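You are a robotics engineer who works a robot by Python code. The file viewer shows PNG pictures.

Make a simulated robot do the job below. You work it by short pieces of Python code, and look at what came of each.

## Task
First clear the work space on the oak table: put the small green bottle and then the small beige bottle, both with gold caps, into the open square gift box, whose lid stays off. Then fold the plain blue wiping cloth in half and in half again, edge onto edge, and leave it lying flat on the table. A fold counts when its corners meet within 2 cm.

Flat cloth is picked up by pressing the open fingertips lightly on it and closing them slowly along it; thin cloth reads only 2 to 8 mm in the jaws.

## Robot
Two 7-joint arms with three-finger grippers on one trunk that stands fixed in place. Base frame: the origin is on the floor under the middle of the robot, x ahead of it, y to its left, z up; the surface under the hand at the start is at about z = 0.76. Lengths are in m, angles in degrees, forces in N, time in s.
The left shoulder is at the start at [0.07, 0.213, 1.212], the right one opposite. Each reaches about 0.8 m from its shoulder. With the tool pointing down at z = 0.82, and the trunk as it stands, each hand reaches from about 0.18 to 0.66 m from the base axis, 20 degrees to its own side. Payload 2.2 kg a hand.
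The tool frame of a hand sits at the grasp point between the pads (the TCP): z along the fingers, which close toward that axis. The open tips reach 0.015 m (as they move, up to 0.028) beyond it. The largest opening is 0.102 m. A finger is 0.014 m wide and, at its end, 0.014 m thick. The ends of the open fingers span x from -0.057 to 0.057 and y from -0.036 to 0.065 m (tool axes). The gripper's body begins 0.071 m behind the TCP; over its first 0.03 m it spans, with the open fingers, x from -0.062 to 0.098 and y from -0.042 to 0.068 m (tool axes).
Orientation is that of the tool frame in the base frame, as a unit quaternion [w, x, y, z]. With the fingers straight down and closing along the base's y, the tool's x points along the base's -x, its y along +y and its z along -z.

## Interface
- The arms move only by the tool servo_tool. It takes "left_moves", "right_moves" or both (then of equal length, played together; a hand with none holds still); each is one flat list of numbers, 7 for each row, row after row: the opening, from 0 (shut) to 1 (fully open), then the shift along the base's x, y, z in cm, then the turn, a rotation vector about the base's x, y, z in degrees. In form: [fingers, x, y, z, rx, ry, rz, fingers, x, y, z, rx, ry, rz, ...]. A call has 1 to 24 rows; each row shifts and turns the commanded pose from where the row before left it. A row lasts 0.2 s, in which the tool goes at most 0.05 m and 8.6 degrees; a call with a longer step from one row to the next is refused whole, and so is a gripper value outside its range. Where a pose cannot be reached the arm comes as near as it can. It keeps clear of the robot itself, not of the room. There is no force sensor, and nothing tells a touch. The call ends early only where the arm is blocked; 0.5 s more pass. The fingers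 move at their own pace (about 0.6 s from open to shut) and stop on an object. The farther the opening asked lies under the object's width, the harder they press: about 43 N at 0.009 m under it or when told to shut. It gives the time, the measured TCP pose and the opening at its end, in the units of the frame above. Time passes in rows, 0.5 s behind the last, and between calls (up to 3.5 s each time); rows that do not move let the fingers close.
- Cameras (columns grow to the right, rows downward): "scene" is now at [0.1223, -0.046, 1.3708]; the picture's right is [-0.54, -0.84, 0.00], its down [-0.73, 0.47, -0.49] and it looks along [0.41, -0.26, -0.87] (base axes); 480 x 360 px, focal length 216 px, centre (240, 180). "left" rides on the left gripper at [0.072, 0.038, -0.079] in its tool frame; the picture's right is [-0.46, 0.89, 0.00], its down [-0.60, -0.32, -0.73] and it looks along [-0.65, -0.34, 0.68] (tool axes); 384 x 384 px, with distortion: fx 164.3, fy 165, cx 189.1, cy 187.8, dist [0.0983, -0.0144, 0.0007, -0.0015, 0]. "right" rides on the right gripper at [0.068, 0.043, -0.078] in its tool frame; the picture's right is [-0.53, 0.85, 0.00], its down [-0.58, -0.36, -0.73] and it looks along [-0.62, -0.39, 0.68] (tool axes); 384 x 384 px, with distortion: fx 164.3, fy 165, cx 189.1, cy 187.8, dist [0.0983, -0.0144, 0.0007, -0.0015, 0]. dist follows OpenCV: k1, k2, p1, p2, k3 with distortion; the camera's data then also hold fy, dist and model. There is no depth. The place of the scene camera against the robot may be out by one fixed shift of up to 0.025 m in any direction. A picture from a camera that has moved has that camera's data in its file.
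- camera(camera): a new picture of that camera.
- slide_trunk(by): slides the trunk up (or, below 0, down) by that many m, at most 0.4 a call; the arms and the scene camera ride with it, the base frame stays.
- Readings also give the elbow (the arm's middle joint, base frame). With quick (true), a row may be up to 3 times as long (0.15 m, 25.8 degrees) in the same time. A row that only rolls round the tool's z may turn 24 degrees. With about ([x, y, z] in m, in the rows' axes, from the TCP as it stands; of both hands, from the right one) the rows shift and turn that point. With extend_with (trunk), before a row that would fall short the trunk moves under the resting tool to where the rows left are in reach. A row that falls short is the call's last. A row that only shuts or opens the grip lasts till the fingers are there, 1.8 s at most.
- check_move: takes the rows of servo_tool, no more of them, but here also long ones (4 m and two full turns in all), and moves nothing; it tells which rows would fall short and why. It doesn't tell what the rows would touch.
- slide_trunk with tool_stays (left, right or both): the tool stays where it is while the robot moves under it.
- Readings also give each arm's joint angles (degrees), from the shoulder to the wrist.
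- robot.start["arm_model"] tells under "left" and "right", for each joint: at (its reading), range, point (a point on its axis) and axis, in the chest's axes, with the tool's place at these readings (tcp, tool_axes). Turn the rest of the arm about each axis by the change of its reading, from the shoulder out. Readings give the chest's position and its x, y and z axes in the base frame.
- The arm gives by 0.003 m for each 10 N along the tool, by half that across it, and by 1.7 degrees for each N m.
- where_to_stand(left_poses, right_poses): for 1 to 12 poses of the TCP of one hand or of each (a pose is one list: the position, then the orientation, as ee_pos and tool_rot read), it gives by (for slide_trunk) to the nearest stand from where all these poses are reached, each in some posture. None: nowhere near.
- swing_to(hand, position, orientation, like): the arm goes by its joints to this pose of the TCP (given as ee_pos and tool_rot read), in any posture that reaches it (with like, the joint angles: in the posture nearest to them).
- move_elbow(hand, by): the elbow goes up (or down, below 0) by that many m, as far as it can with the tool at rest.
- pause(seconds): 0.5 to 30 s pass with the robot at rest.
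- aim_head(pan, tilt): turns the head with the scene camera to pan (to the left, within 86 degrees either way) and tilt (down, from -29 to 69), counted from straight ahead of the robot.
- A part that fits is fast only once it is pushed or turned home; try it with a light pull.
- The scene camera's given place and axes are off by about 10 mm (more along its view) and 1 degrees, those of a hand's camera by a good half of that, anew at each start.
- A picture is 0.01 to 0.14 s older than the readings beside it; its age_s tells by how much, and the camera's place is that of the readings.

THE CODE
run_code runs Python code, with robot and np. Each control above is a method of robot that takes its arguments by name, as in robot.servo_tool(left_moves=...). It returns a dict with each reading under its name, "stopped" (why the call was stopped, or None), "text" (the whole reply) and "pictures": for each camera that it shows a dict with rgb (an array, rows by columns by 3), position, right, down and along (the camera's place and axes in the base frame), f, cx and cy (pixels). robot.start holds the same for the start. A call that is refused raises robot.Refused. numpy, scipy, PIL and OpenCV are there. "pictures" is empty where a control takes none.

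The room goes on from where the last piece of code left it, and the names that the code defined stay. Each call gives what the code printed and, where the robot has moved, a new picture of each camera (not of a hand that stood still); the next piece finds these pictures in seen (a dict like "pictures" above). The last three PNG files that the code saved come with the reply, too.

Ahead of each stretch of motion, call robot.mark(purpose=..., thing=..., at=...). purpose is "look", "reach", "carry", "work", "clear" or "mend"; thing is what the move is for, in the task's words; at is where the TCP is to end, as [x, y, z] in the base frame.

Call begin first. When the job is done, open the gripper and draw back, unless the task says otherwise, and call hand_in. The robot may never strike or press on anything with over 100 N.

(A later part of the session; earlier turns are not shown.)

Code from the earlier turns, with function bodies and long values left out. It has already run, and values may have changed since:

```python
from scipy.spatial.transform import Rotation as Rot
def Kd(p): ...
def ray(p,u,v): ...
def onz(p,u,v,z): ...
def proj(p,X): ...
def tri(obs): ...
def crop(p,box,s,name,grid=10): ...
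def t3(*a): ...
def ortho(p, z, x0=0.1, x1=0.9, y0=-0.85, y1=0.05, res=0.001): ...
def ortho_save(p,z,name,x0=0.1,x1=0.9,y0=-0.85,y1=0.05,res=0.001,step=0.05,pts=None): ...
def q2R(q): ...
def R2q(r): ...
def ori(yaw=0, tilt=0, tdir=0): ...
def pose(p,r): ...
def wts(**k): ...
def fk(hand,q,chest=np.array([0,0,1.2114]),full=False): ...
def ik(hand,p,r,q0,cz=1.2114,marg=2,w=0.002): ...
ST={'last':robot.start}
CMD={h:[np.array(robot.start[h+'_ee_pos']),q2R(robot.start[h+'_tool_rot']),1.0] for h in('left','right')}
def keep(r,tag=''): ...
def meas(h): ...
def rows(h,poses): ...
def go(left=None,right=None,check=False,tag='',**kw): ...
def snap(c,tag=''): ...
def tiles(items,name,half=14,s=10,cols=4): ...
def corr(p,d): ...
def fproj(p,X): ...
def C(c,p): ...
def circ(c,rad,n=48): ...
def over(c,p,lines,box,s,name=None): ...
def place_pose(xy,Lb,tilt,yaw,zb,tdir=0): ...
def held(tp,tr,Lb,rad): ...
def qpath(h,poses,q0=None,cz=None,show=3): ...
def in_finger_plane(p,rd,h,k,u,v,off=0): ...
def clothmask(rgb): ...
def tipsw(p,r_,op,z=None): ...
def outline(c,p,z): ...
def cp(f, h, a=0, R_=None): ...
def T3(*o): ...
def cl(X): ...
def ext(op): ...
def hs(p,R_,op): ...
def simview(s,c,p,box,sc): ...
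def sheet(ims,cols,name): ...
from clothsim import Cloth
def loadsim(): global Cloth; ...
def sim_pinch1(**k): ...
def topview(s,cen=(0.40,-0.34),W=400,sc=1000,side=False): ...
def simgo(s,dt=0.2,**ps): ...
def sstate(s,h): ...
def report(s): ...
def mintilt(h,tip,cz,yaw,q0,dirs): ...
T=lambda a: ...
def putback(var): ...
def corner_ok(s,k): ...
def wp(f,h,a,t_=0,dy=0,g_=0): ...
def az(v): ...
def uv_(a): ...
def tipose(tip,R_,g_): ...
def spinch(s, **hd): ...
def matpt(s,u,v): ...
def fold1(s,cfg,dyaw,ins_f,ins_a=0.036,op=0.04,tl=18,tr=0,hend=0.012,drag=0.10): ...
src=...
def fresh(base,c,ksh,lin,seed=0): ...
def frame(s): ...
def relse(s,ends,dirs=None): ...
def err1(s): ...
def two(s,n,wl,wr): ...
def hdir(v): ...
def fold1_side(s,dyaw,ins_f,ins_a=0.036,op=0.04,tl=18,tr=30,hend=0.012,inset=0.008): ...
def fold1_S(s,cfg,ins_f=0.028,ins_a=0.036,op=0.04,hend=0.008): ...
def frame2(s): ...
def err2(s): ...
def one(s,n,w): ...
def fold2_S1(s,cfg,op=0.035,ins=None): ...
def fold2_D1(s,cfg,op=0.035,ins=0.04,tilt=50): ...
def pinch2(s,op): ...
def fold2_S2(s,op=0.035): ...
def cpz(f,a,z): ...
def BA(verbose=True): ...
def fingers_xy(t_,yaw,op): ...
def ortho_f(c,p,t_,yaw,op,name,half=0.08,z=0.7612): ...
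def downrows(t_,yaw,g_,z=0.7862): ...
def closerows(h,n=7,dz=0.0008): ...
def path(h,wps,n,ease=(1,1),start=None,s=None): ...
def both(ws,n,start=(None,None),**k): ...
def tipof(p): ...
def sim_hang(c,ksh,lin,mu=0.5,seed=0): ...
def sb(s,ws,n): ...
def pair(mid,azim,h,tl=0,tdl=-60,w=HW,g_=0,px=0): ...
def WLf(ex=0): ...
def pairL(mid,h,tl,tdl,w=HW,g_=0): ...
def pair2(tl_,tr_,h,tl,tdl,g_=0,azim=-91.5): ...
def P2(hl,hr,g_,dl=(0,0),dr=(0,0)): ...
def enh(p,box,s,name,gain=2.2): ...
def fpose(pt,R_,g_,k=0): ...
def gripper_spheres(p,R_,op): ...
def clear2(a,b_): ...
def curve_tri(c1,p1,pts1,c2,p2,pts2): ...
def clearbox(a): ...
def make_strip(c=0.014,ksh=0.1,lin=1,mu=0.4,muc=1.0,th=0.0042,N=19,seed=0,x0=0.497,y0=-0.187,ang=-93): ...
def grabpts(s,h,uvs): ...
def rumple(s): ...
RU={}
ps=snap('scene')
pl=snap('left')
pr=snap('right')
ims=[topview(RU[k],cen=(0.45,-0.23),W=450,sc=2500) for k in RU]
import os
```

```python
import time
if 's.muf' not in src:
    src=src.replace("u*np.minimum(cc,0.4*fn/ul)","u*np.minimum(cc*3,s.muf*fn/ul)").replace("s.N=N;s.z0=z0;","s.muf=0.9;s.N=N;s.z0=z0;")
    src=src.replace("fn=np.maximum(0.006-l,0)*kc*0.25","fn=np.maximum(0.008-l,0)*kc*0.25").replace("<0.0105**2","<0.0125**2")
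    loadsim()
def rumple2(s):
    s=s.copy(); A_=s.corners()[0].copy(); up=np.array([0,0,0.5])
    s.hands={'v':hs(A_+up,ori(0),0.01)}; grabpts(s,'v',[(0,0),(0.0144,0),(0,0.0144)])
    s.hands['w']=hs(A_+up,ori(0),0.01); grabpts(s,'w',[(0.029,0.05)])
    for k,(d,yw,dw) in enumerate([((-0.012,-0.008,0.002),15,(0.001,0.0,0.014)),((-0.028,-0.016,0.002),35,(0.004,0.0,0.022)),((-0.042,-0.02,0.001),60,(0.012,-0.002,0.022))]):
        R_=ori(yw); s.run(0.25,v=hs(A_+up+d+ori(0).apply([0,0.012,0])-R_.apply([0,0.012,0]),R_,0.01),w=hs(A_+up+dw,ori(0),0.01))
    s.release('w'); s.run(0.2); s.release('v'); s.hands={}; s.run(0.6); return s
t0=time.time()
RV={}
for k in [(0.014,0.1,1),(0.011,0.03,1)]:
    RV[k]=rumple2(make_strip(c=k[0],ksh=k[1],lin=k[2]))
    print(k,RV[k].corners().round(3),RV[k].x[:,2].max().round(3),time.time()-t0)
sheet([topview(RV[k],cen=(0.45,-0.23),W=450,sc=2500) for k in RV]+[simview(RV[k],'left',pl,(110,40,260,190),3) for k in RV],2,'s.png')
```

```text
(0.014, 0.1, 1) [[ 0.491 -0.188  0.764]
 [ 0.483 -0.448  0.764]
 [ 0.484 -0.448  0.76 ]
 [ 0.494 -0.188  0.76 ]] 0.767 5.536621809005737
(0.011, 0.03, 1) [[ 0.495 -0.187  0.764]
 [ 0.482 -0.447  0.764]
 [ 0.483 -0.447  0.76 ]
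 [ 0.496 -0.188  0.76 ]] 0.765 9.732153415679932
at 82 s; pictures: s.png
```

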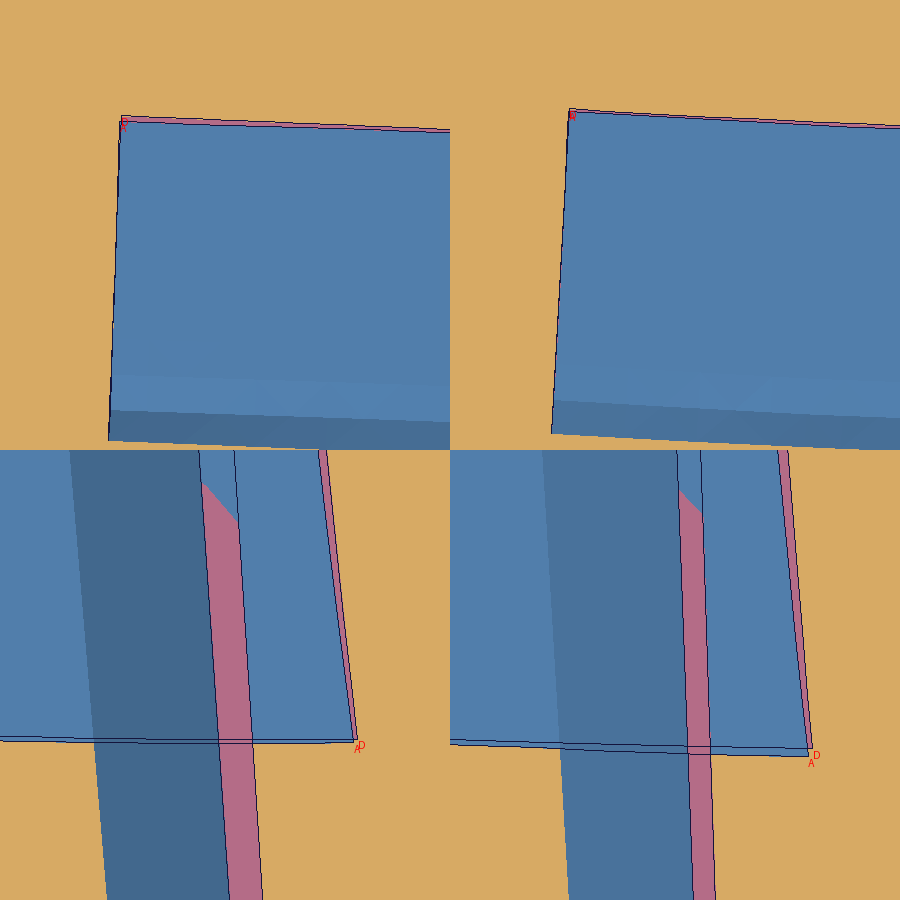

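```python
for k in RU:
    RU[k].__class__=Cloth; RU[k].muf=0.9
def tp_pose(tip,R_,op):  # tip centre -> hs
    return hs(np.array(tip)-R_.apply([0,0,0.028]),R_,op)
def squeegee(s,p0,p1,z=0.768,R_=ori(0),op=0.0064,T=1.0):
    s=s.copy(); s.hands={'h':tp_pose([p0[0],p0[1],z+0.03],R_,op)}
    s.run(0.3,h=tp_pose([p0[0],p0[1],z],R_,op))
    s.run(T,h=tp_pose([p1[0],p1[1],z],R_,op)); mid=s.copy()
    s.run(0.3,h=tp_pose([p1[0],p1[1],z+0.04],R_,op)); s.hands={}; s.run(0.4)
    return mid,s
def rep(s):
    c=s.corners(); return np.round((c[0]-c[3])*100,1), round(s.x[:,2].max(),3)
ims=[]
t0=time.time()
for k in [(0.014,0.1,1),(0.011,0.03,1)]:
    for p0,p1 in [((0.44,-0.255),(0.485,-0.205)),((0.46,-0.26),(0.49,-0.205)),((0.42,-0.225),(0.485,-0.205))]:
        m,e=squeegee(RU[k],p0,p1); print(k,p0,p1,rep(e),round(time.time()-t0)); ims+=[topview(m,cen=(0.45,-0.23),W=300,sc=1700),topview(e,cen=(0.45,-0.23),W=300,sc=1700)]
sheet(ims,4,'s.png')
```

```text
(0.014, 0.1, 1) (0.44, -0.255) (0.485, -0.205) (array([-0.3,  0.3,  0.3]), np.float64(0.768)) 5
(0.014, 0.1, 1) (0.46, -0.26) (0.49, -0.205) (array([-2.7, -1.1,  0.4]), np.float64(0.789)) 10
(0.014, 0.1, 1) (0.42, -0.225) (0.485, -0.205) (array([-1.9, -1.1,  0.4]), np.float64(0.789)) 16
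(0.011, 0.03, 1) (0.44, -0.255) (0.485, -0.205) (array([-1.1, -0.2,  0.4]), np.float64(0.778)) 22
(0.011, 0.03, 1) (0.46, -0.26) (0.49, -0.205) (array([-3.1, -0.9,  0.4]), np.float64(0.785)) 27
(0.011, 0.03, 1) (0.42, -0.225) (0.485, -0.205) (array([-0.5, -0.6,  0.4]), np.float64(0.778)) 31
at 82 s; pictures: s.png
```

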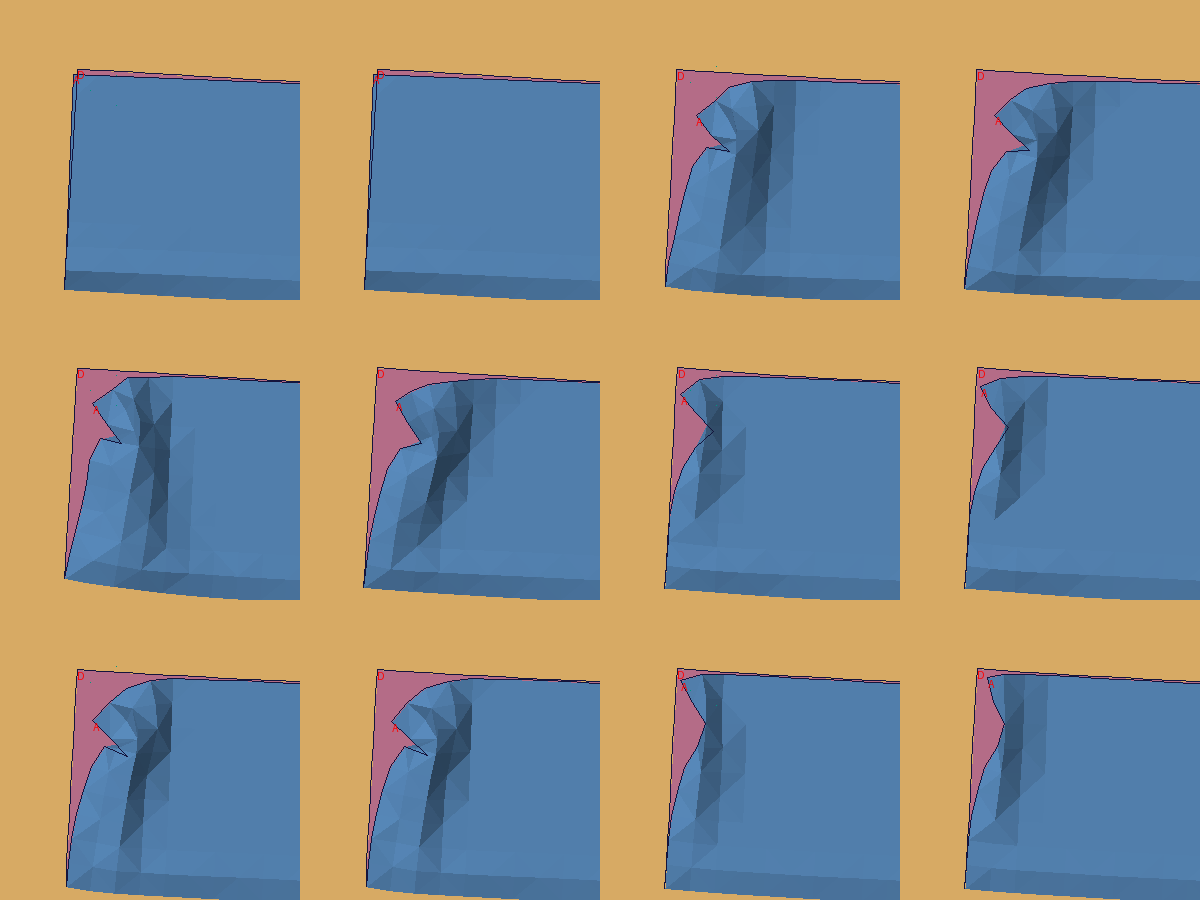

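```python
def rumple3(s,wuv=(0.029,0.05),dw3=(0.012,-0.002,0.022),d3=(-0.042,-0.02,0.001),yw3=60):
    s=s.copy(); A_=s.corners()[0].copy(); up=np.array([0,0,0.5])
    s.hands={'v':hs(A_+up,ori(0),0.01)}; grabpts(s,'v',[(0,0),(0.0144,0),(0,0.0144)])
    s.hands['w']=hs(A_+up,ori(0),0.01); grabpts(s,'w',[wuv])
    for f,fz in [(0.3,0.65),(0.65,1),(1,1)]:
        d=np.array(d3)*f; d[2]=0.002; dw=np.array(dw3)*[f*f,f*f,fz]; R_=ori(yw3*f)
        s.run(0.25,v=hs(A_+up+d+ori(0).apply([0,0.012,0])-R_.apply([0,0.012,0]),R_,0.01),w=hs(A_+up+dw,ori(0),0.01))
    s.damp=60; s.release('w'); s.run(0.5); s.release('v'); s.hands={}; s.run(0.5); s.damp=4; s.run(0.3); return s
ST0={}
RV={}; t0=time.time()
for k in [(0.012,0.05,1,1.2),(0.010,0.03,0,1.2)]:
    ST0[k]=make_strip(c=k[0],ksh=k[1],lin=k[2],muc=k[3],x0=0.503)
    for j,kw in enumerate([dict(),dict(wuv=(0.036,0.036),dw3=(0.0,0.003,0.022),d3=(-0.048,-0.018,0),yw3=60)]):
        RV[k+(j,)]=s_=rumple3(ST0[k],**kw); print(k,j,s_.corners()[[0,3]].round(3),s_.x[:,2].max().round(3),round(time.time()-t0))
sheet([topview(RV[k],cen=(0.45,-0.23),W=300,sc=1800) for k in RV]+[simview(RV[k],'left',pl,(110,40,260,190),2) for k in RV],4,'s.png')
q0=np.array(ST['left_joints']) if 'left_joints' in ST else None
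print([k for k in ST.keys()])
```

```text
(0.012, 0.05, 1, 1.2) 0 [[ 0.502 -0.188  0.764]
 [ 0.503 -0.188  0.76 ]] 0.765 5
(0.012, 0.05, 1, 1.2) 1 [[ 0.466 -0.199  0.764]
 [ 0.503 -0.187  0.76 ]] 0.788 9
(0.01, 0.03, 0, 1.2) 0 [[ 0.503 -0.196  0.764]
 [ 0.502 -0.188  0.76 ]] 0.774 14
(0.01, 0.03, 0, 1.2) 1 [[ 0.465 -0.199  0.764]
 [ 0.503 -0.187  0.76 ]] 0.786 18
['last']
at 82 s; pictures: s.png
```

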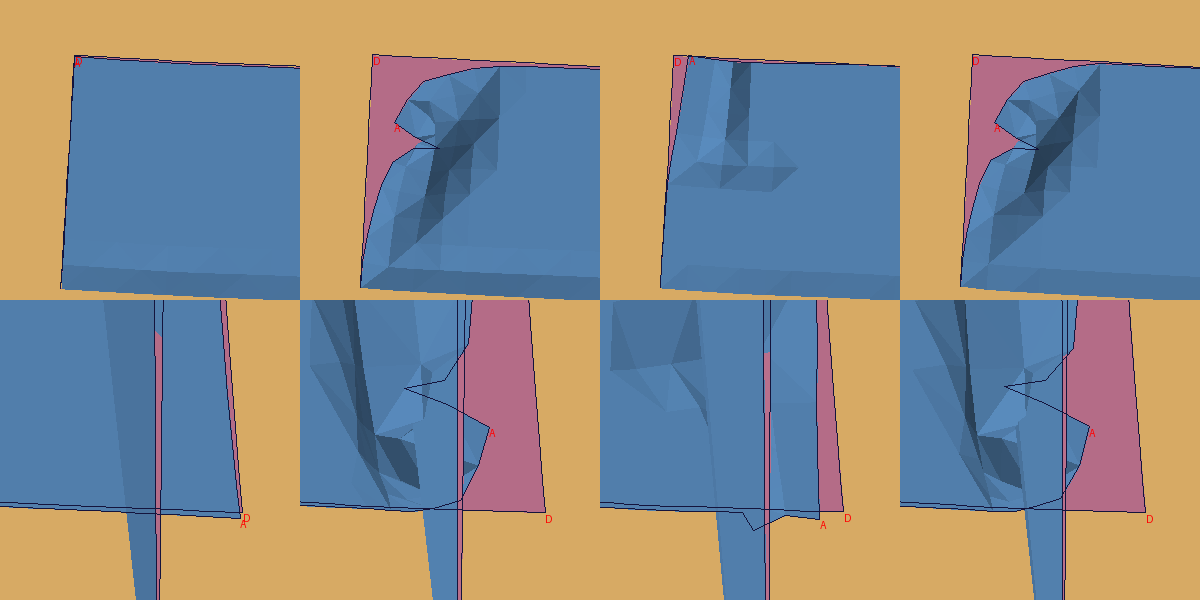

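```python
K1=[(0.012,0.05,1,1.2,1),(0.01,0.03,0,1.2,1)]
def lowz(R_,op):
    t=tipsw(np.zeros(3),R_,op); return t[:,2].mean()-t[:,2].min()
ims=[];t0=time.time()
for k in K1:
    for nm,p0,p1,R_ in [('Llean',(0.43,-0.255),(0.505,-0.18),ori(10,22,-80)),('level',(0.43,-0.255),(0.505,-0.18),ori(-45)),('level2',(0.425,-0.24),(0.51,-0.185),ori(-55)),('push',(0.43,-0.255),(0.505,-0.18),ori(-45,30,45))]:
        m,e=squeegee(RV[k],p0,p1,z=0.768+lowz(R_,0.0064),R_=R_,T=1.2); print(k,nm,rep(e),round(time.time()-t0)); ims+=[topview(e,cen=(0.45,-0.23),W=300,sc=1700)]
sheet(ims,4,'s.png')
print(ST['last'].keys())
```

```text
(0.012, 0.05, 1, 1.2, 1) Llean (array([-3.8, -1.2,  0.4]), np.float64(0.788)) 4
(0.012, 0.05, 1, 1.2, 1) level (array([-3.5, -1.1,  0.4]), np.float64(0.782)) 8
(0.012, 0.05, 1, 1.2, 1) level2 (array([-3.6, -1.1,  0.4]), np.float64(0.787)) 12
(0.012, 0.05, 1, 1.2, 1) push (array([-2.3, -1.1,  0.4]), np.float64(0.789)) 17
(0.01, 0.03, 0, 1.2, 1) Llean (array([-3.6, -1.2,  0.4]), np.float64(0.787)) 21
(0.01, 0.03, 0, 1.2, 1) level (array([-3.4, -0.9,  0.4]), np.float64(0.78)) 24
(0.01, 0.03, 0, 1.2, 1) level2 (array([-3.5, -1.1,  0.4]), np.float64(0.782)) 28
(0.01, 0.03, 0, 1.2, 1) push (array([-3.3, -0.8,  0.4]), np.float64(0.78)) 32
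dict_keys(['stopped', 'text', 'time', 'left_ee_pos', 'left_tool_rot', 'left_opening', 'left_joint angles', 'left_elbow', 'right_ee_pos', 'right_tool_rot', 'right_opening', 'right_joint angles', 'right_elbow', "left joints allow a turn about the tool's z of", 'trunk travel left (down, up)', 'chest position', 'chest axes', 'head pan, tilt', 'pictures'])
at 82 s; pictures: s.png
```

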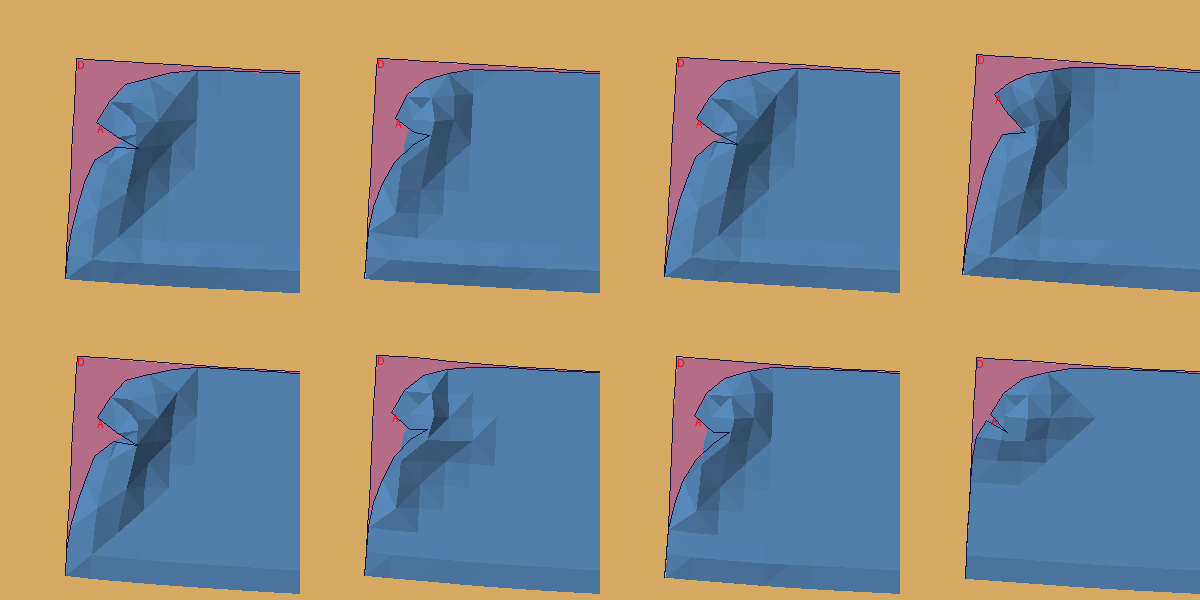

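```python
def airpinch(s,cen,R_,op=0.03,z=0.770):
    s=s.copy(); zc=z+lowz(R_,op); s.hands={'h':tp_pose([cen[0],cen[1],zc+0.03],R_,op)}
    s.run(0.3,h=tp_pose([cen[0],cen[1],zc],R_,op))
    zc2=z+lowz(R_,0.008)+0.001
    s.run(0.6,h=tp_pose([cen[0],cen[1],zc2],R_,0.008))
    tp=s.tips(s.hands['h']); c=tp.mean(0); X=s.Sm@s.x; UV=s.Sm@s.uv*s.L; loc=(X-c)@R_.as_matrix()
    ok=(np.hypot(loc[:,0],loc[:,1])<0.0085)&(loc[:,2]<-0.002)&(loc[:,2]>-0.02)&(UV[:,1]<0.12)
    uv=UV[ok]
    if len(uv): grabpts(s,'h',uv)
    return s,c,uv
def lift_rel(s,c,R_,steps,op=0.03):
    s=s.copy()
    for d,yw,T in steps:
        R2=Rot.from_euler('z',yw,degrees=True)*R_; s.run(T,h=tp_pose(c+d,R2,0.008))
    mid=s.copy(); s.release('h'); s.run(0.25,h=tp_pose(c+d,R2,op)); s.run(0.4,h=tp_pose(c+d+[0,0,0.04],R2,op)); s.hands={}; s.run(0.4)
    return mid,s
ims=[];t0=time.time(); PN={}
RL=ori(10,12,-70)
for k in K1:
    for cen in [(0.478,-0.232),(0.458,-0.225),(0.438,-0.207)]:
        s,c,uv=airpinch(RV[k],cen,RL,op=0.026); PN[k,cen]=(s,c)
        m,e=lift_rel(s,c,RL,[((0.004,0.005,0.025),0,0.5),((0.01,0.012,0.02),-20,0.4)])
        print(k,cen,len(uv),uv.mean(0).round(3) if len(uv) else None,rep(m),rep(e),round(time.time()-t0)); ims+=[topview(x,cen=(0.45,-0.23),W=200,sc=1200) for x in (s,m,e)]
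sheet(ims,6,'s.png')
```

```text
(0.012, 0.05, 1, 1.2, 1) (0.478, -0.232) 4 [0.032 0.018] (array([-0.2, -2.7,  0.8]), np.float64(0.802)) (array([-0.3, -1.4,  0.4]), np.float64(0.778)) 8
(0.012, 0.05, 1, 1.2, 1) (0.458, -0.225) 8 [0.029 0.037] (array([-2. , -2.5,  0.5]), np.float64(0.807)) (array([-0.8, -2. ,  0.4]), np.float64(0.778)) 16
(0.012, 0.05, 1, 1.2, 1) (0.438, -0.207) 2 [0.018 0.061] (array([-3.7, -1. ,  0.4]), np.float64(0.798)) (array([-3.5, -1.1,  0.4]), np.float64(0.782)) 25
(0.01, 0.03, 0, 1.2, 1) (0.478, -0.232) 4 [0.032 0.018] (array([-0.8, -2. ,  0.5]), np.float64(0.802)) (array([-0.2, -2.9,  0.4]), np.float64(0.778)) 32
(0.01, 0.03, 0, 1.2, 1) (0.458, -0.225) 7 [0.028 0.038] (array([-2.4, -2.9,  0.4]), np.float64(0.807)) (array([-2. , -2.8,  0.4]), np.float64(0.792)) 40
(0.01, 0.03, 0, 1.2, 1) (0.438, -0.207) 0 None (array([-3.7, -1.2,  0.4]), np.float64(0.786)) (array([-3.7, -1.2,  0.4]), np.float64(0.786)) 46
at 82 s; pictures: s.png
```

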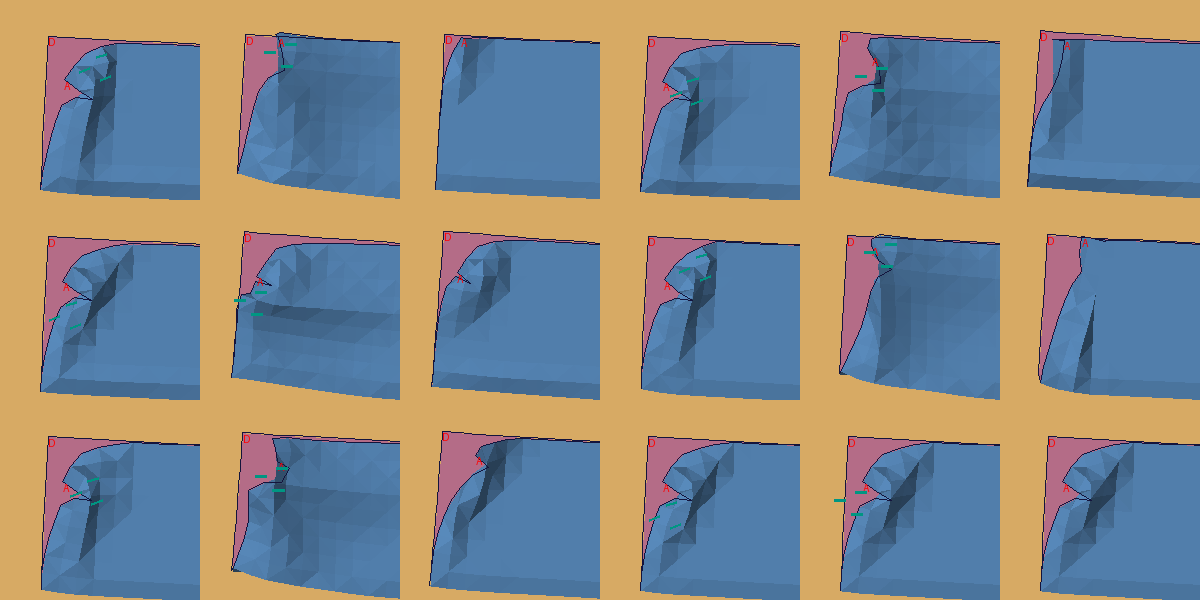

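```python
def addpin(s,xy=(0.394,-0.258)):
    X=s.Sm@s.x; UV=s.Sm@s.uv*s.L; d=np.linalg.norm(X[:,:2]-xy,axis=1); uv=UV[d<0.009]
    s.hands['p']=hs([xy[0],xy[1],1.3],ori(0),0.01); grabpts(s,'p',uv); return s
def lift_rel(s,c,R_,steps,op=0.03,pin=True):
    s=s.copy(); mids=[]
    if pin: addpin(s)
    for d,yw,T in steps:
        R2=Rot.from_euler('z',yw,degrees=True)*R_; s.run(T,h=tp_pose(c+d,R2,0.008)); mids.append(rep(s)[0])
    mid=s.copy(); s.release('h'); s.run(0.25,h=tp_pose(c+d,R2,op)); s.run(0.4,h=tp_pose(c+d+[0,0,0.04],R2,op)); s.release('p'); s.hands={}; s.run(0.4)
    return mid,s,mids
ims=[];t0=time.time()
cen=(0.478,-0.232)
for k in K1:
    s,c=PN[k,cen]
    for nm,steps in [('hi drop',[((0.004,0.005,0.035),0,0.5),((0.008,0.022,0.035),0,0.4)]),
                     ('fwd back',[((0.004,0.008,0.035),0,0.5),((0.008,0.035,0.03),0,0.4),((0.008,0.035,0.015),0,0.3),((0.008,0.018,0.002),0,0.4)]),
                     ('yaw+',[((0.004,0.008,0.035),0,0.5),((0.008,0.03,0.03),25,0.4),((0.008,0.03,0.015),25,0.3),((0.008,0.018,0.002),10,0.4)])]:
        m,e,mids=lift_rel(s,c,RL,steps)
        print(k,nm,mids,rep(e),round(time.time()-t0)); ims+=[topview(x,cen=(0.45,-0.23),W=300,sc=1700) for x in (m,e)]
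sheet(ims,4,'s.png')
```

```text
(0.012, 0.05, 1, 1.2, 1) hi drop [array([-0.9, -3.1,  2.3]), array([-0.4, -0.9,  2.4])] (array([-0.8,  1. ,  0. ]), np.float64(0.773)) 5
(0.012, 0.05, 1, 1.2, 1) fwd back [array([-0.8, -2.8,  2.3]), array([-0.3,  0.4,  1.9]), array([-0.8,  0.4,  0.2]), array([-0.5,  0.4,  0.3])] (array([-0.5,  0.5,  0.1]), np.float64(0.781)) 11
(0.012, 0.05, 1, 1.2, 1) yaw+ [array([-0.8, -2.8,  2.3]), array([-1.2, -0.1,  1.7]), array([-1.7, -0.2,  0.4]), array([-1.6, -0.2,  0.4])] (array([-0.9, -2.3,  0.7]), np.float64(0.792)) 18
(0.01, 0.03, 0, 1.2, 1) hi drop [array([-2.1, -2.6,  2. ]), array([-1.3, -0.9,  2. ])] (array([-0.4, -1.3,  0.4]), np.float64(0.778)) 22
(0.01, 0.03, 0, 1.2, 1) fwd back [array([-2. , -2.4,  1.9]), array([-1.2,  0.4,  1.5]), array([-1.5,  0.1,  0.4]), array([-1.6,  0.2,  0.4])] (array([-3.3,  0.5,  0.7]), np.float64(0.785)) 28
(0.01, 0.03, 0, 1.2, 1) yaw+ [array([-2. , -2.4,  1.9]), array([-2.1, -0.4,  1.4]), array([-2.4, -0.2,  0.4]), array([-2.4, -0.2,  0.4])] (array([-1.8, -1.6,  0.4]), np.float64(0.785)) 34
at 82 s; pictures: s.png
```

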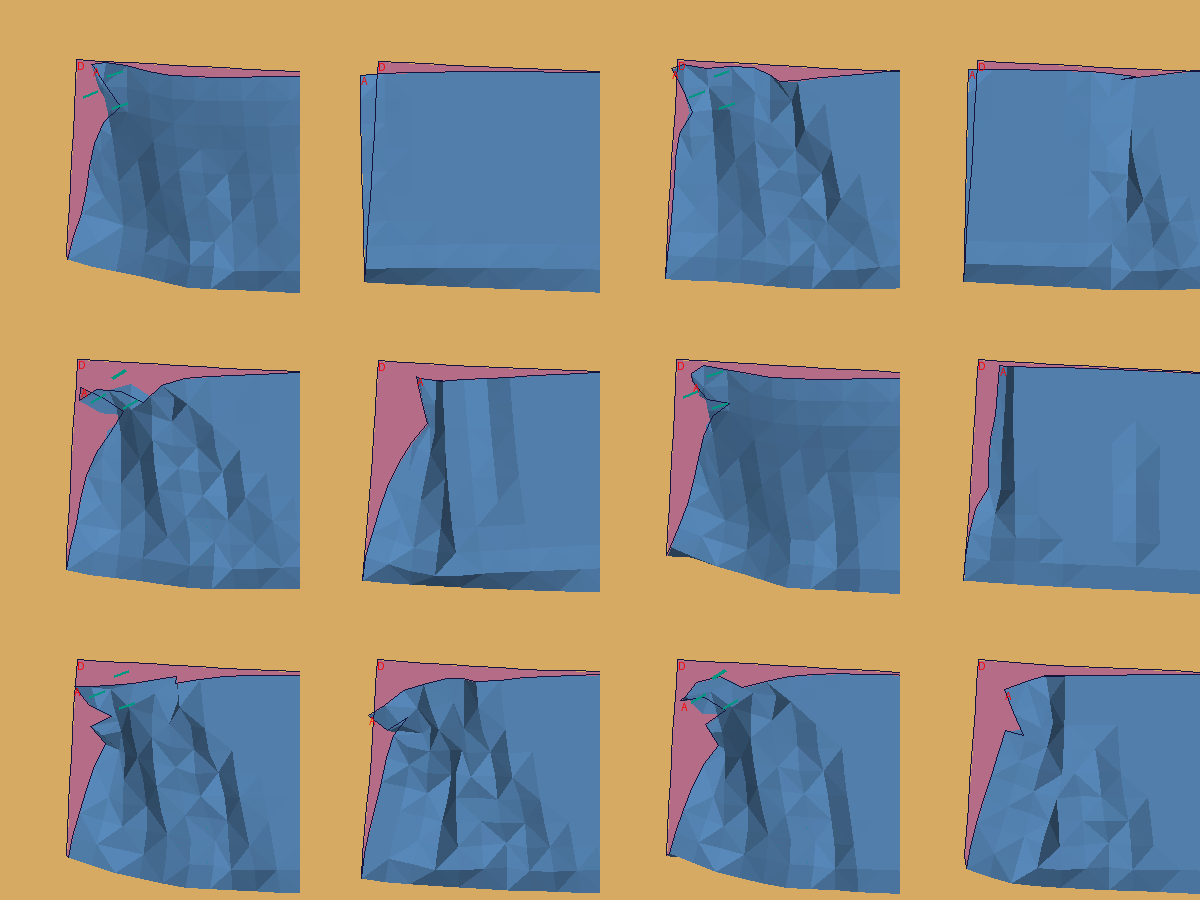

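```python
ims=[];t0=time.time()
for k in K1:
    s,c=PN[k,cen]
    for nm,steps in [('h.045 f.015',[((0.004,0.005,0.04),0,0.5),((0.01,0.015,0.045),0,0.4)]),
                     ('h.028 f.022',[((0.004,0.005,0.03),0,0.5),((0.012,0.022,0.028),0,0.4)]),
                     ('h.035 f.02 x.016',[((0.008,0.005,0.035),0,0.5),((0.016,0.02,0.035),0,0.4)])]:
        m,e,mids=lift_rel(s,c,RL,steps)
        print(k,nm,mids,rep(e),round(time.time()-t0)); ims+=[topview(x,cen=(0.45,-0.23),W=300,sc=1700) for x in (m,e)]
sheet(ims,4,'s.png')
```

```text
(0.012, 0.05, 1, 1.2, 1) h.045 f.015 [array([-0.8, -3.1,  2.8]), array([-0.1, -1.5,  3.5])] (array([-0.5,  0.6,  0.1]), np.float64(0.77)) 4
(0.012, 0.05, 1, 1.2, 1) h.028 f.022 [array([-1.2, -2.7,  1.7]), array([-0.1, -1. ,  1.6])] (array([-0.7,  0.9,  0. ]), np.float64(0.772)) 9
(0.012, 0.05, 1, 1.2, 1) h.035 f.02 x.016 [array([-0.5, -3. ,  2.3]), array([ 0.5, -1.1,  2.4])] (array([-0.6,  0.7,  0. ]), np.float64(0.771)) 13
(0.01, 0.03, 0, 1.2, 1) h.045 f.015 [array([-1.8, -2.9,  2.4]), array([-1. , -1.6,  3. ])] (array([-0.1,  0.5,  0.4]), np.float64(0.767)) 18
(0.01, 0.03, 0, 1.2, 1) h.028 f.022 [array([-2.3, -2.5,  1.5]), array([-1. , -0.9,  1.3])] (array([-0.6,  0.7,  0. ]), np.float64(0.776)) 23
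(0.01, 0.03, 0, 1.2, 1) h.035 f.02 x.016 [array([-1.7, -2.6,  2. ]), array([-0.4, -1. ,  2.1])] (array([-1.4, -2.2,  0.4]), np.float64(0.781)) 27
at 82 s; pictures: s.png
```

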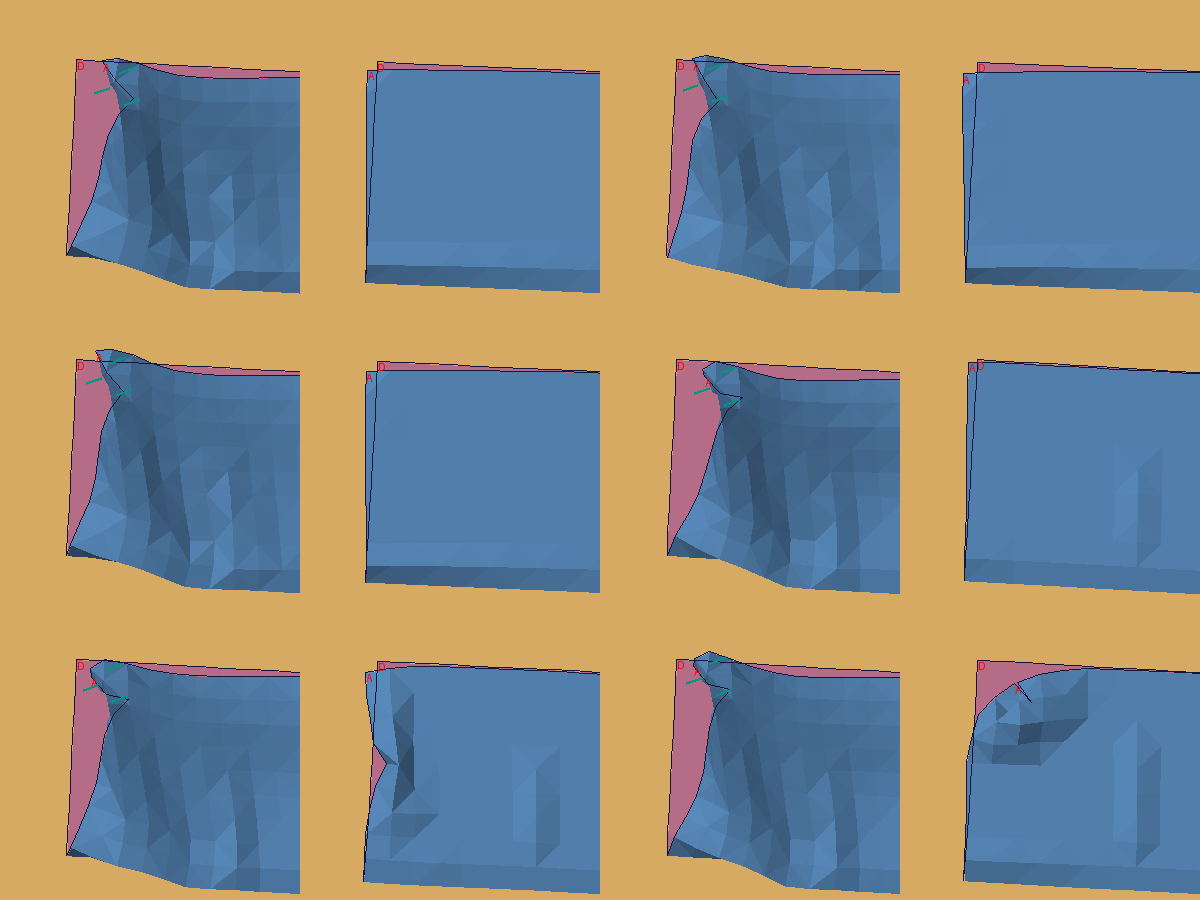

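```python
RL=ori(10,14,-75)
p0,R0_,g0=CMD['left']
hov=tipose([0.478,-0.228,0.803],RL,0.30)
w1=(p0+[-0.002,0,0.016],R0_,0.40)
pL=path('left',[w1,hov],6)
for p in pL: print(np.round(tipsw(p[0],p[1],p[2]*0.102),3).tolist(), round(clear2(p,CMD['right']),3))
low=tipose([0.478,-0.230,0.772],RL,0.28); hi=tipose([0.488,-0.215,0.817],RL,0.0)
print(clear2(low,CMD['right']),clear2(hi,CMD['right']),clearbox(hi))
go(left=pL+[((hov[0]+low[0])/2,RL,0.28),low,((hi[0]+low[0])/2,RL,0),hi],check=True);
```

```text
[[0.5, -0.201, 0.774], [0.483, -0.242, 0.792], [0.531, -0.234, 0.792]] 0.048
[[0.498, -0.201, 0.784], [0.482, -0.242, 0.801], [0.528, -0.234, 0.801]] 0.045
[[0.493, -0.202, 0.791], [0.477, -0.241, 0.804], [0.521, -0.233, 0.804]] 0.037
[[0.485, -0.203, 0.795], [0.47, -0.241, 0.806], [0.511, -0.234, 0.806]] 0.027
[[0.478, -0.205, 0.797], [0.464, -0.242, 0.806], [0.503, -0.235, 0.806]] 0.018
[[0.474, -0.207, 0.798], [0.461, -0.242, 0.805], [0.499, -0.235, 0.806]] 0.013
0.013452972975054111 0.030735976402710346 0.08725303526597526
left_moves 10 max step 2.42 3.48
every row is in reach
at 82 s; pictures: scene
```

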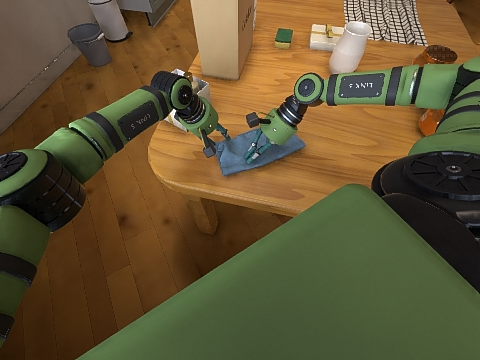

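```python
def which(a,b_):
    A1,r1_=gripper_spheres(a[0],a[1],a[2]*0.102); B1,r2_=gripper_spheres(b_[0],b_[1],b_[2]*0.102)
    D_=np.linalg.norm(A1[:,None]-B1[None],axis=2)-r1_[:,None]-r2_[None]; i,j=np.unravel_index(D_.argmin(),D_.shape)
    return round(D_.min(),3),a[1].inv().apply(A1[i]-a[0]).round(3),r1_[i],b_[1].inv().apply(B1[j]-b_[0]).round(3),r2_[j]
for yw,tl,td in [(10,14,-75),(10,17,-75),(10,16,-100),(0,15,-85),(-5,15,-85),(10,18,-90)]:
    R_=ori(yw,tl,td); print(yw,tl,td,which(tipose([0.478,-0.230,0.772],R_,0.28),CMD['right']),which(tipose([0.478,-0.228,0.803],R_,0.3),CMD['right'])[0])
```

```text
10 14 -75 (np.float64(0.013), array([ 0.029, -0.021, -0.11 ]), np.float64(0.019), array([ 0.076,  0.044, -0.084]), np.float64(0.026)) 0.013
10 17 -75 (np.float64(0.016), array([ 0.029, -0.021, -0.11 ]), np.float64(0.019), array([ 0.076,  0.044, -0.084]), np.float64(0.026)) 0.015
10 16 -100 (np.float64(0.029), array([ 0.029, -0.021, -0.085]), np.float64(0.019), array([ 0.076,  0.044, -0.084]), np.float64(0.026)) 0.027
0 15 -85 (np.float64(0.019), array([ 0.029, -0.021, -0.11 ]), np.float64(0.019), array([ 0.076,  0.044, -0.084]), np.float64(0.026)) 0.017
-5 15 -85 (np.float64(0.02), array([ 0.029, -0.021, -0.11 ]), np.float64(0.019), array([ 0.076,  0.044, -0.084]), np.float64(0.026)) 0.017
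10 18 -90 (np.float64(0.027), array([ 0.029, -0.021, -0.085]), np.float64(0.019), array([ 0.076,  0.044, -0.084]), np.float64(0.026)) 0.024
at 82 s; pictures: none, as the robot has not moved
```

```python
RL=ori(10,15,-100)
hov=tipose([0.478,-0.228,0.803],RL,0.30)
pL=path('left',[w1,hov],6)
print([round(clear2(p,CMD['right']),3) for p in pL])
r=robot.check_move(left_moves=rows('left',pL+[tipose([0.478,-0.232,0.772],RL,0.28)])); print(r['text'])
if 'every row is in reach' in r['text']:
    robot.mark(purpose='mend',thing='blue wiping cloth',at=hov[0].tolist())
    go(left=pL)
    ps=snap('scene'); pl=snap('left'); pr=snap('right')
    enh(pl,(120,70,260,200),7,'l.png'); enh(pr,(230,20,370,150),7,'r.png'); enh(ps,(200,120,270,185),13,'s.png')
```

```text
[np.float64(0.048), np.float64(0.045), np.float64(0.041), np.float64(0.034), np.float64(0.029), np.float64(0.026)]
left hand would fall short: row 7 (row 7: joint 2 at its end (1 is at the shoulder); short by 0.024 m and 0.0 degrees; no clear posture reaches the last pose from here; it does with the tool turned by [-9.0, -12.0, 4.0] degrees about the base axes; with extend_with the robot looks for a place from which the rows are in reach)
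at 82 s; pictures: scene
```

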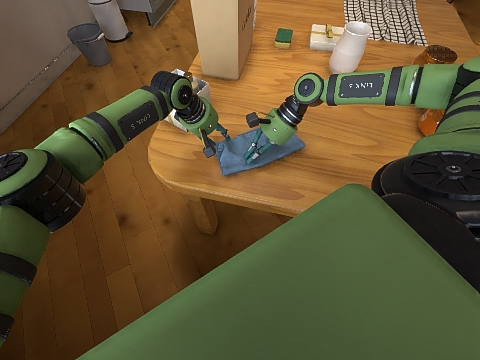

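```python
for yw,tl,td in [(10,16,-85),(10,18,-90),(0,16,-85),(10,17,-80),(10,20,-90),(-5,16,-82)]:
    R_=ori(yw,tl,td); hv=tipose([0.478,-0.228,0.803],R_,0.30); lo=tipose([0.478,-0.235,0.771],R_,0.28)
    pp=path('left',[w1,hv],6)+[((hv[0]+lo[0])/2,R_,0.28),lo]
    r=robot.check_move(left_moves=rows('left',pp)); print(yw,tl,td,round(min(clear2(p,CMD['right']) for p in pp),3),r['text'][:110])
```

```text
10 16 -85 0.018 every row is in reach
10 18 -90 0.023 every row is in reach
0 16 -85 0.017 every row is in reach
10 17 -80 0.016 every row is in reach
10 20 -90 0.025 every row is in reach
-5 16 -82 0.016 every row is in reach
at 82 s; pictures: scene
```

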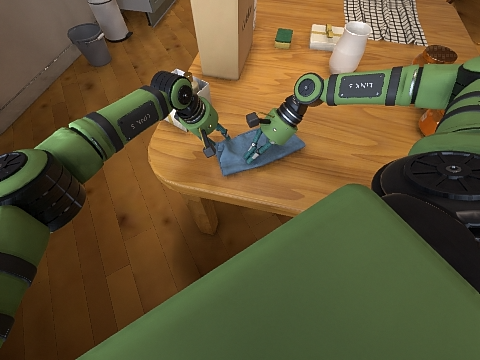

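```python
RL=ori(10,17,-87)
hov=tipose([0.479,-0.228,0.803],RL,0.30)
pL=path('left',[w1,hov],6)
print([round(clear2(p,CMD['right']),3) for p in pL])
robot.mark(purpose='mend',thing='blue wiping cloth',at=hov[0].tolist())
go(left=pL)
ps=snap('scene'); pl=snap('left'); pr=snap('right')
enh(pl,(120,70,260,200),7,'l.png'); enh(pr,(230,20,370,150),7,'r.png'); enh(ps,(200,120,270,185),13,'s.png')
```

```text
[np.float64(0.049), np.float64(0.046), np.float64(0.041), np.float64(0.033), np.float64(0.026), np.float64(0.022)]
left pos [ 0.4788 -0.2206  0.8292] err mm [ 0.2 -0.8 -0.6] rot err [0.1 0.  0.2] open 0.028 q [80.3, -19.6, -92.9, 46.7, -90.8, 68.2, -104.6]
stopped None t 83.6 chest [-0.0007, 0.0006, 1.1135]
at 84 s; pictures: scene, left, l.png, r.png, s.png
```

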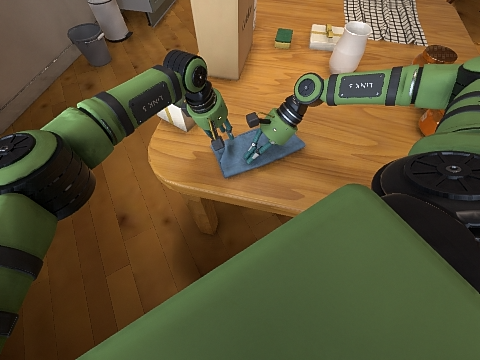

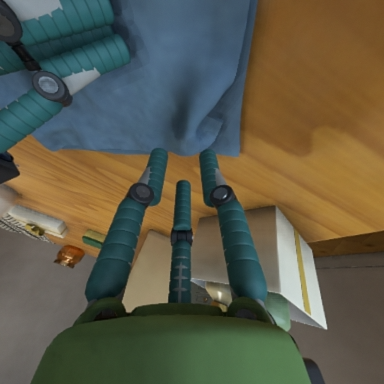

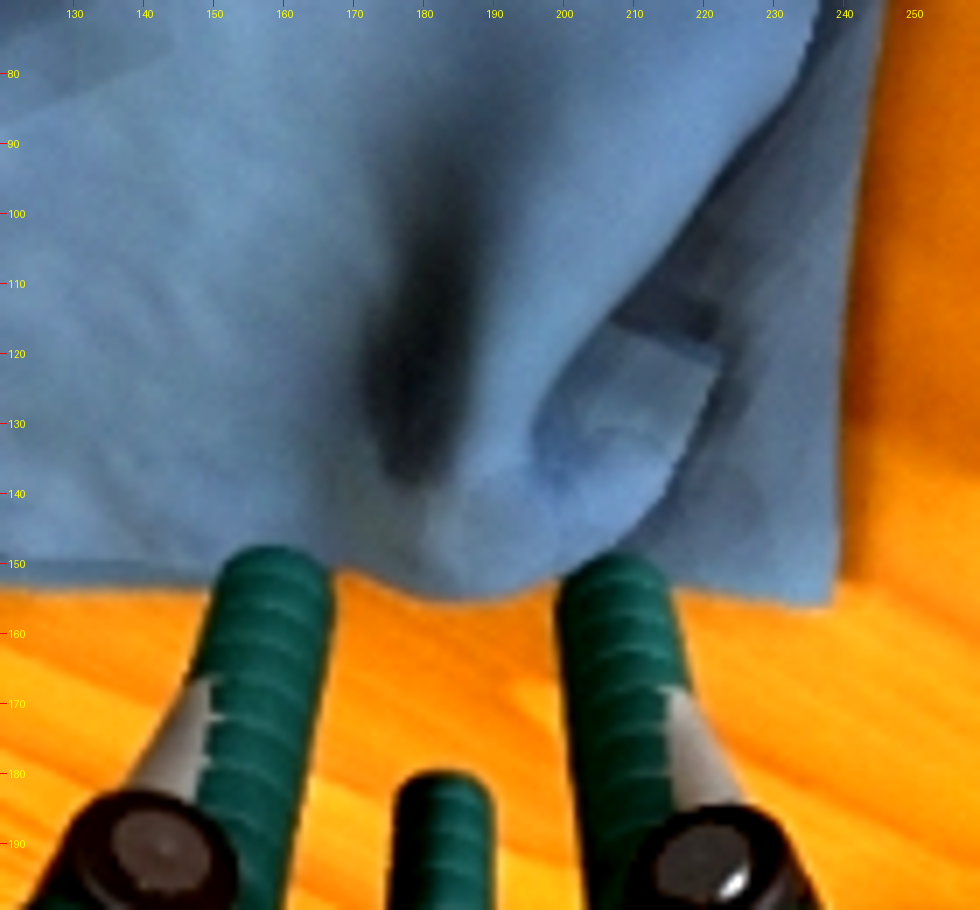

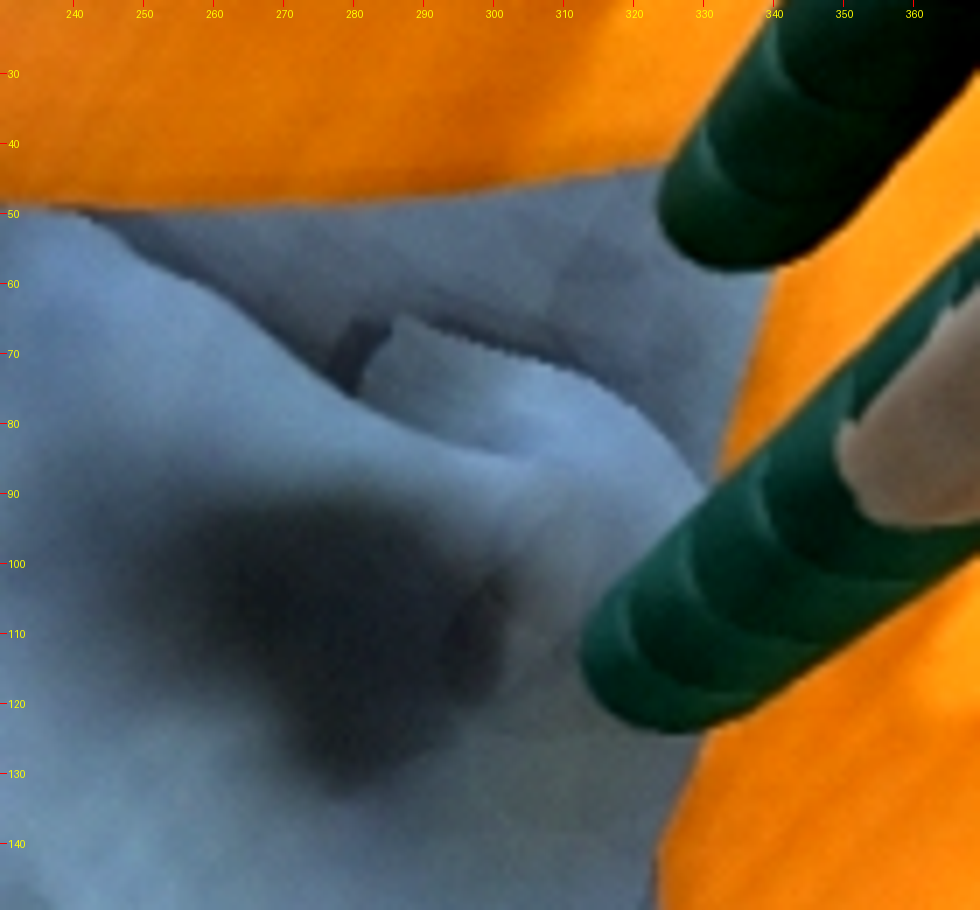

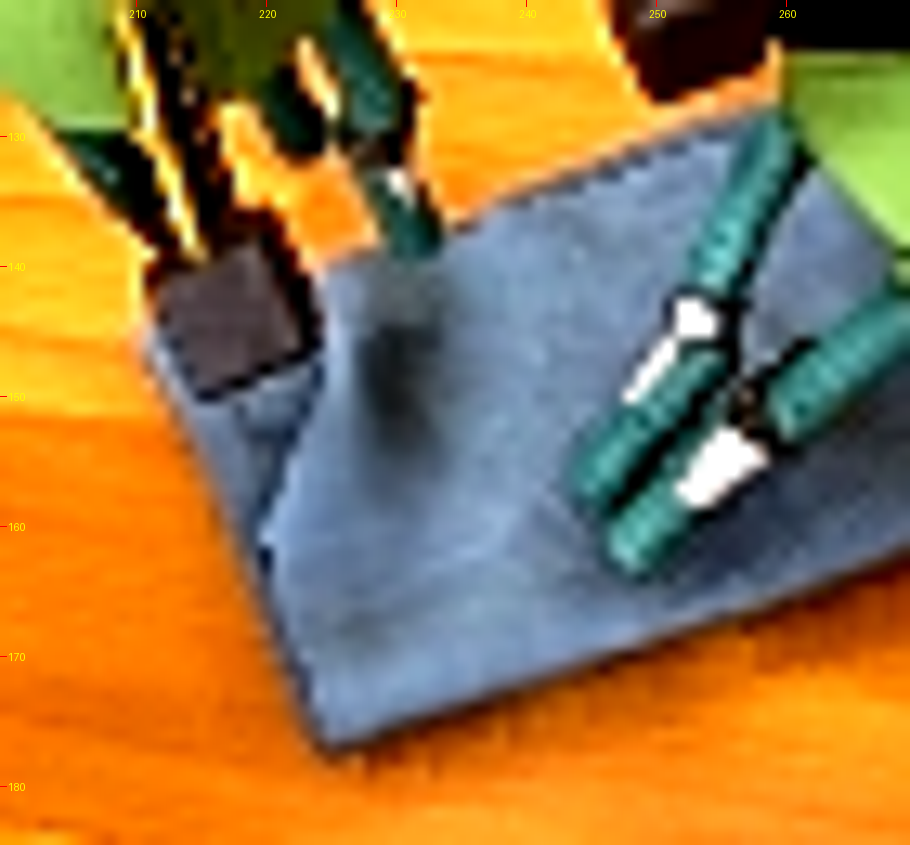

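```python
print('A',T3(('left',pl,222.5,121),('right',pr,286,64)))
print('D',onz(C('left',pl),238.5,156,0.762))
cv_=curve_tri('left',pl,[(222.5,121),(218,131),(214,141),(208,147),(200,152),(193,154.5),(186,155.5)],'right',pr,[(286,64),(298,68),(310,72),(320,77),(327,85),(332,92),(334,100),(333,112),(331,126),(324,140)])
print('valley',T3(('left',pl,197,133),('right',pr,303,84)))
print('saddle',T3(('left',pl,187,139),('right',pr,305,97)))
for z in (0.775,0.785): print(z,[onz(C('left',pl),u,v,z).round(3) for u,v in[(186,155.5),(190,140),(190,120),(200,100)]])
lo=tipose([0.478,-0.229,0.774],RL,0.28)
tp=tipsw(lo[0],lo[1],0.028); print(tp.round(4))
ortho_save(C('left',pl),0.775,'l.png',0.42,0.54,-0.29,-0.16,0.00015,0.02,pts=list(tp))
ortho_save(C('right',pr),0.775,'r.png',0.42,0.54,-0.29,-0.16,0.00015,0.02,pts=list(tp))
```

```text
A (array([ 0.463 , -0.197 ,  0.7719]), [0.0006, 0.0006])
D [ 0.5086 -0.1896  0.762 ]
(222.5, 121) [288.   64.7] (array([ 0.4643, -0.1973,  0.7708]), [0.0, 0.0])
(218, 131) [300.5  68.8] (array([ 0.4717, -0.2021,  0.7719]), [0.0, 0.0])
(214, 141) [315.   74.5] (array([ 0.4812, -0.2076,  0.7715]), [0.0001, 0.0001])
(208, 147) [324.4  82. ] (array([ 0.4861, -0.2142,  0.7728]), [0.0, 0.0])
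(200, 152) [332.2  93. ] (array([ 0.4896, -0.2228,  0.7746]), [0.0, 0.0])
(193, 154.5) [333.9  99.7] (array([ 0.4876, -0.2283,  0.7793]), [0.0005, 0.0005])
(186, 155.5) [333.8  99. ] (array([ 0.4802, -0.2302,  0.7891]), [0.0007, 0.0007])
valley (array([ 0.4648, -0.2162,  0.7835]), [0.0008, 0.0008])
saddle (array([ 0.4656, -0.2249,  0.7864]), [0.0006, 0.0006])
0.775 [array([ 0.492, -0.239,  0.775]), array([ 0.475, -0.228,  0.775]), array([ 0.457, -0.222,  0.775]), array([ 0.443, -0.21 ,  0.775])]
0.785 [array([ 0.484, -0.233,  0.785]), array([ 0.468, -0.223,  0.785]), array([ 0.452, -0.218,  0.785]), array([ 0.44 , -0.206,  0.785])]
[[ 0.4744 -0.2092  0.7679]
 [ 0.4619 -0.2419  0.7777]
 [ 0.4977 -0.2358  0.7764]]
at 84 s; pictures: l.png, r.png
```

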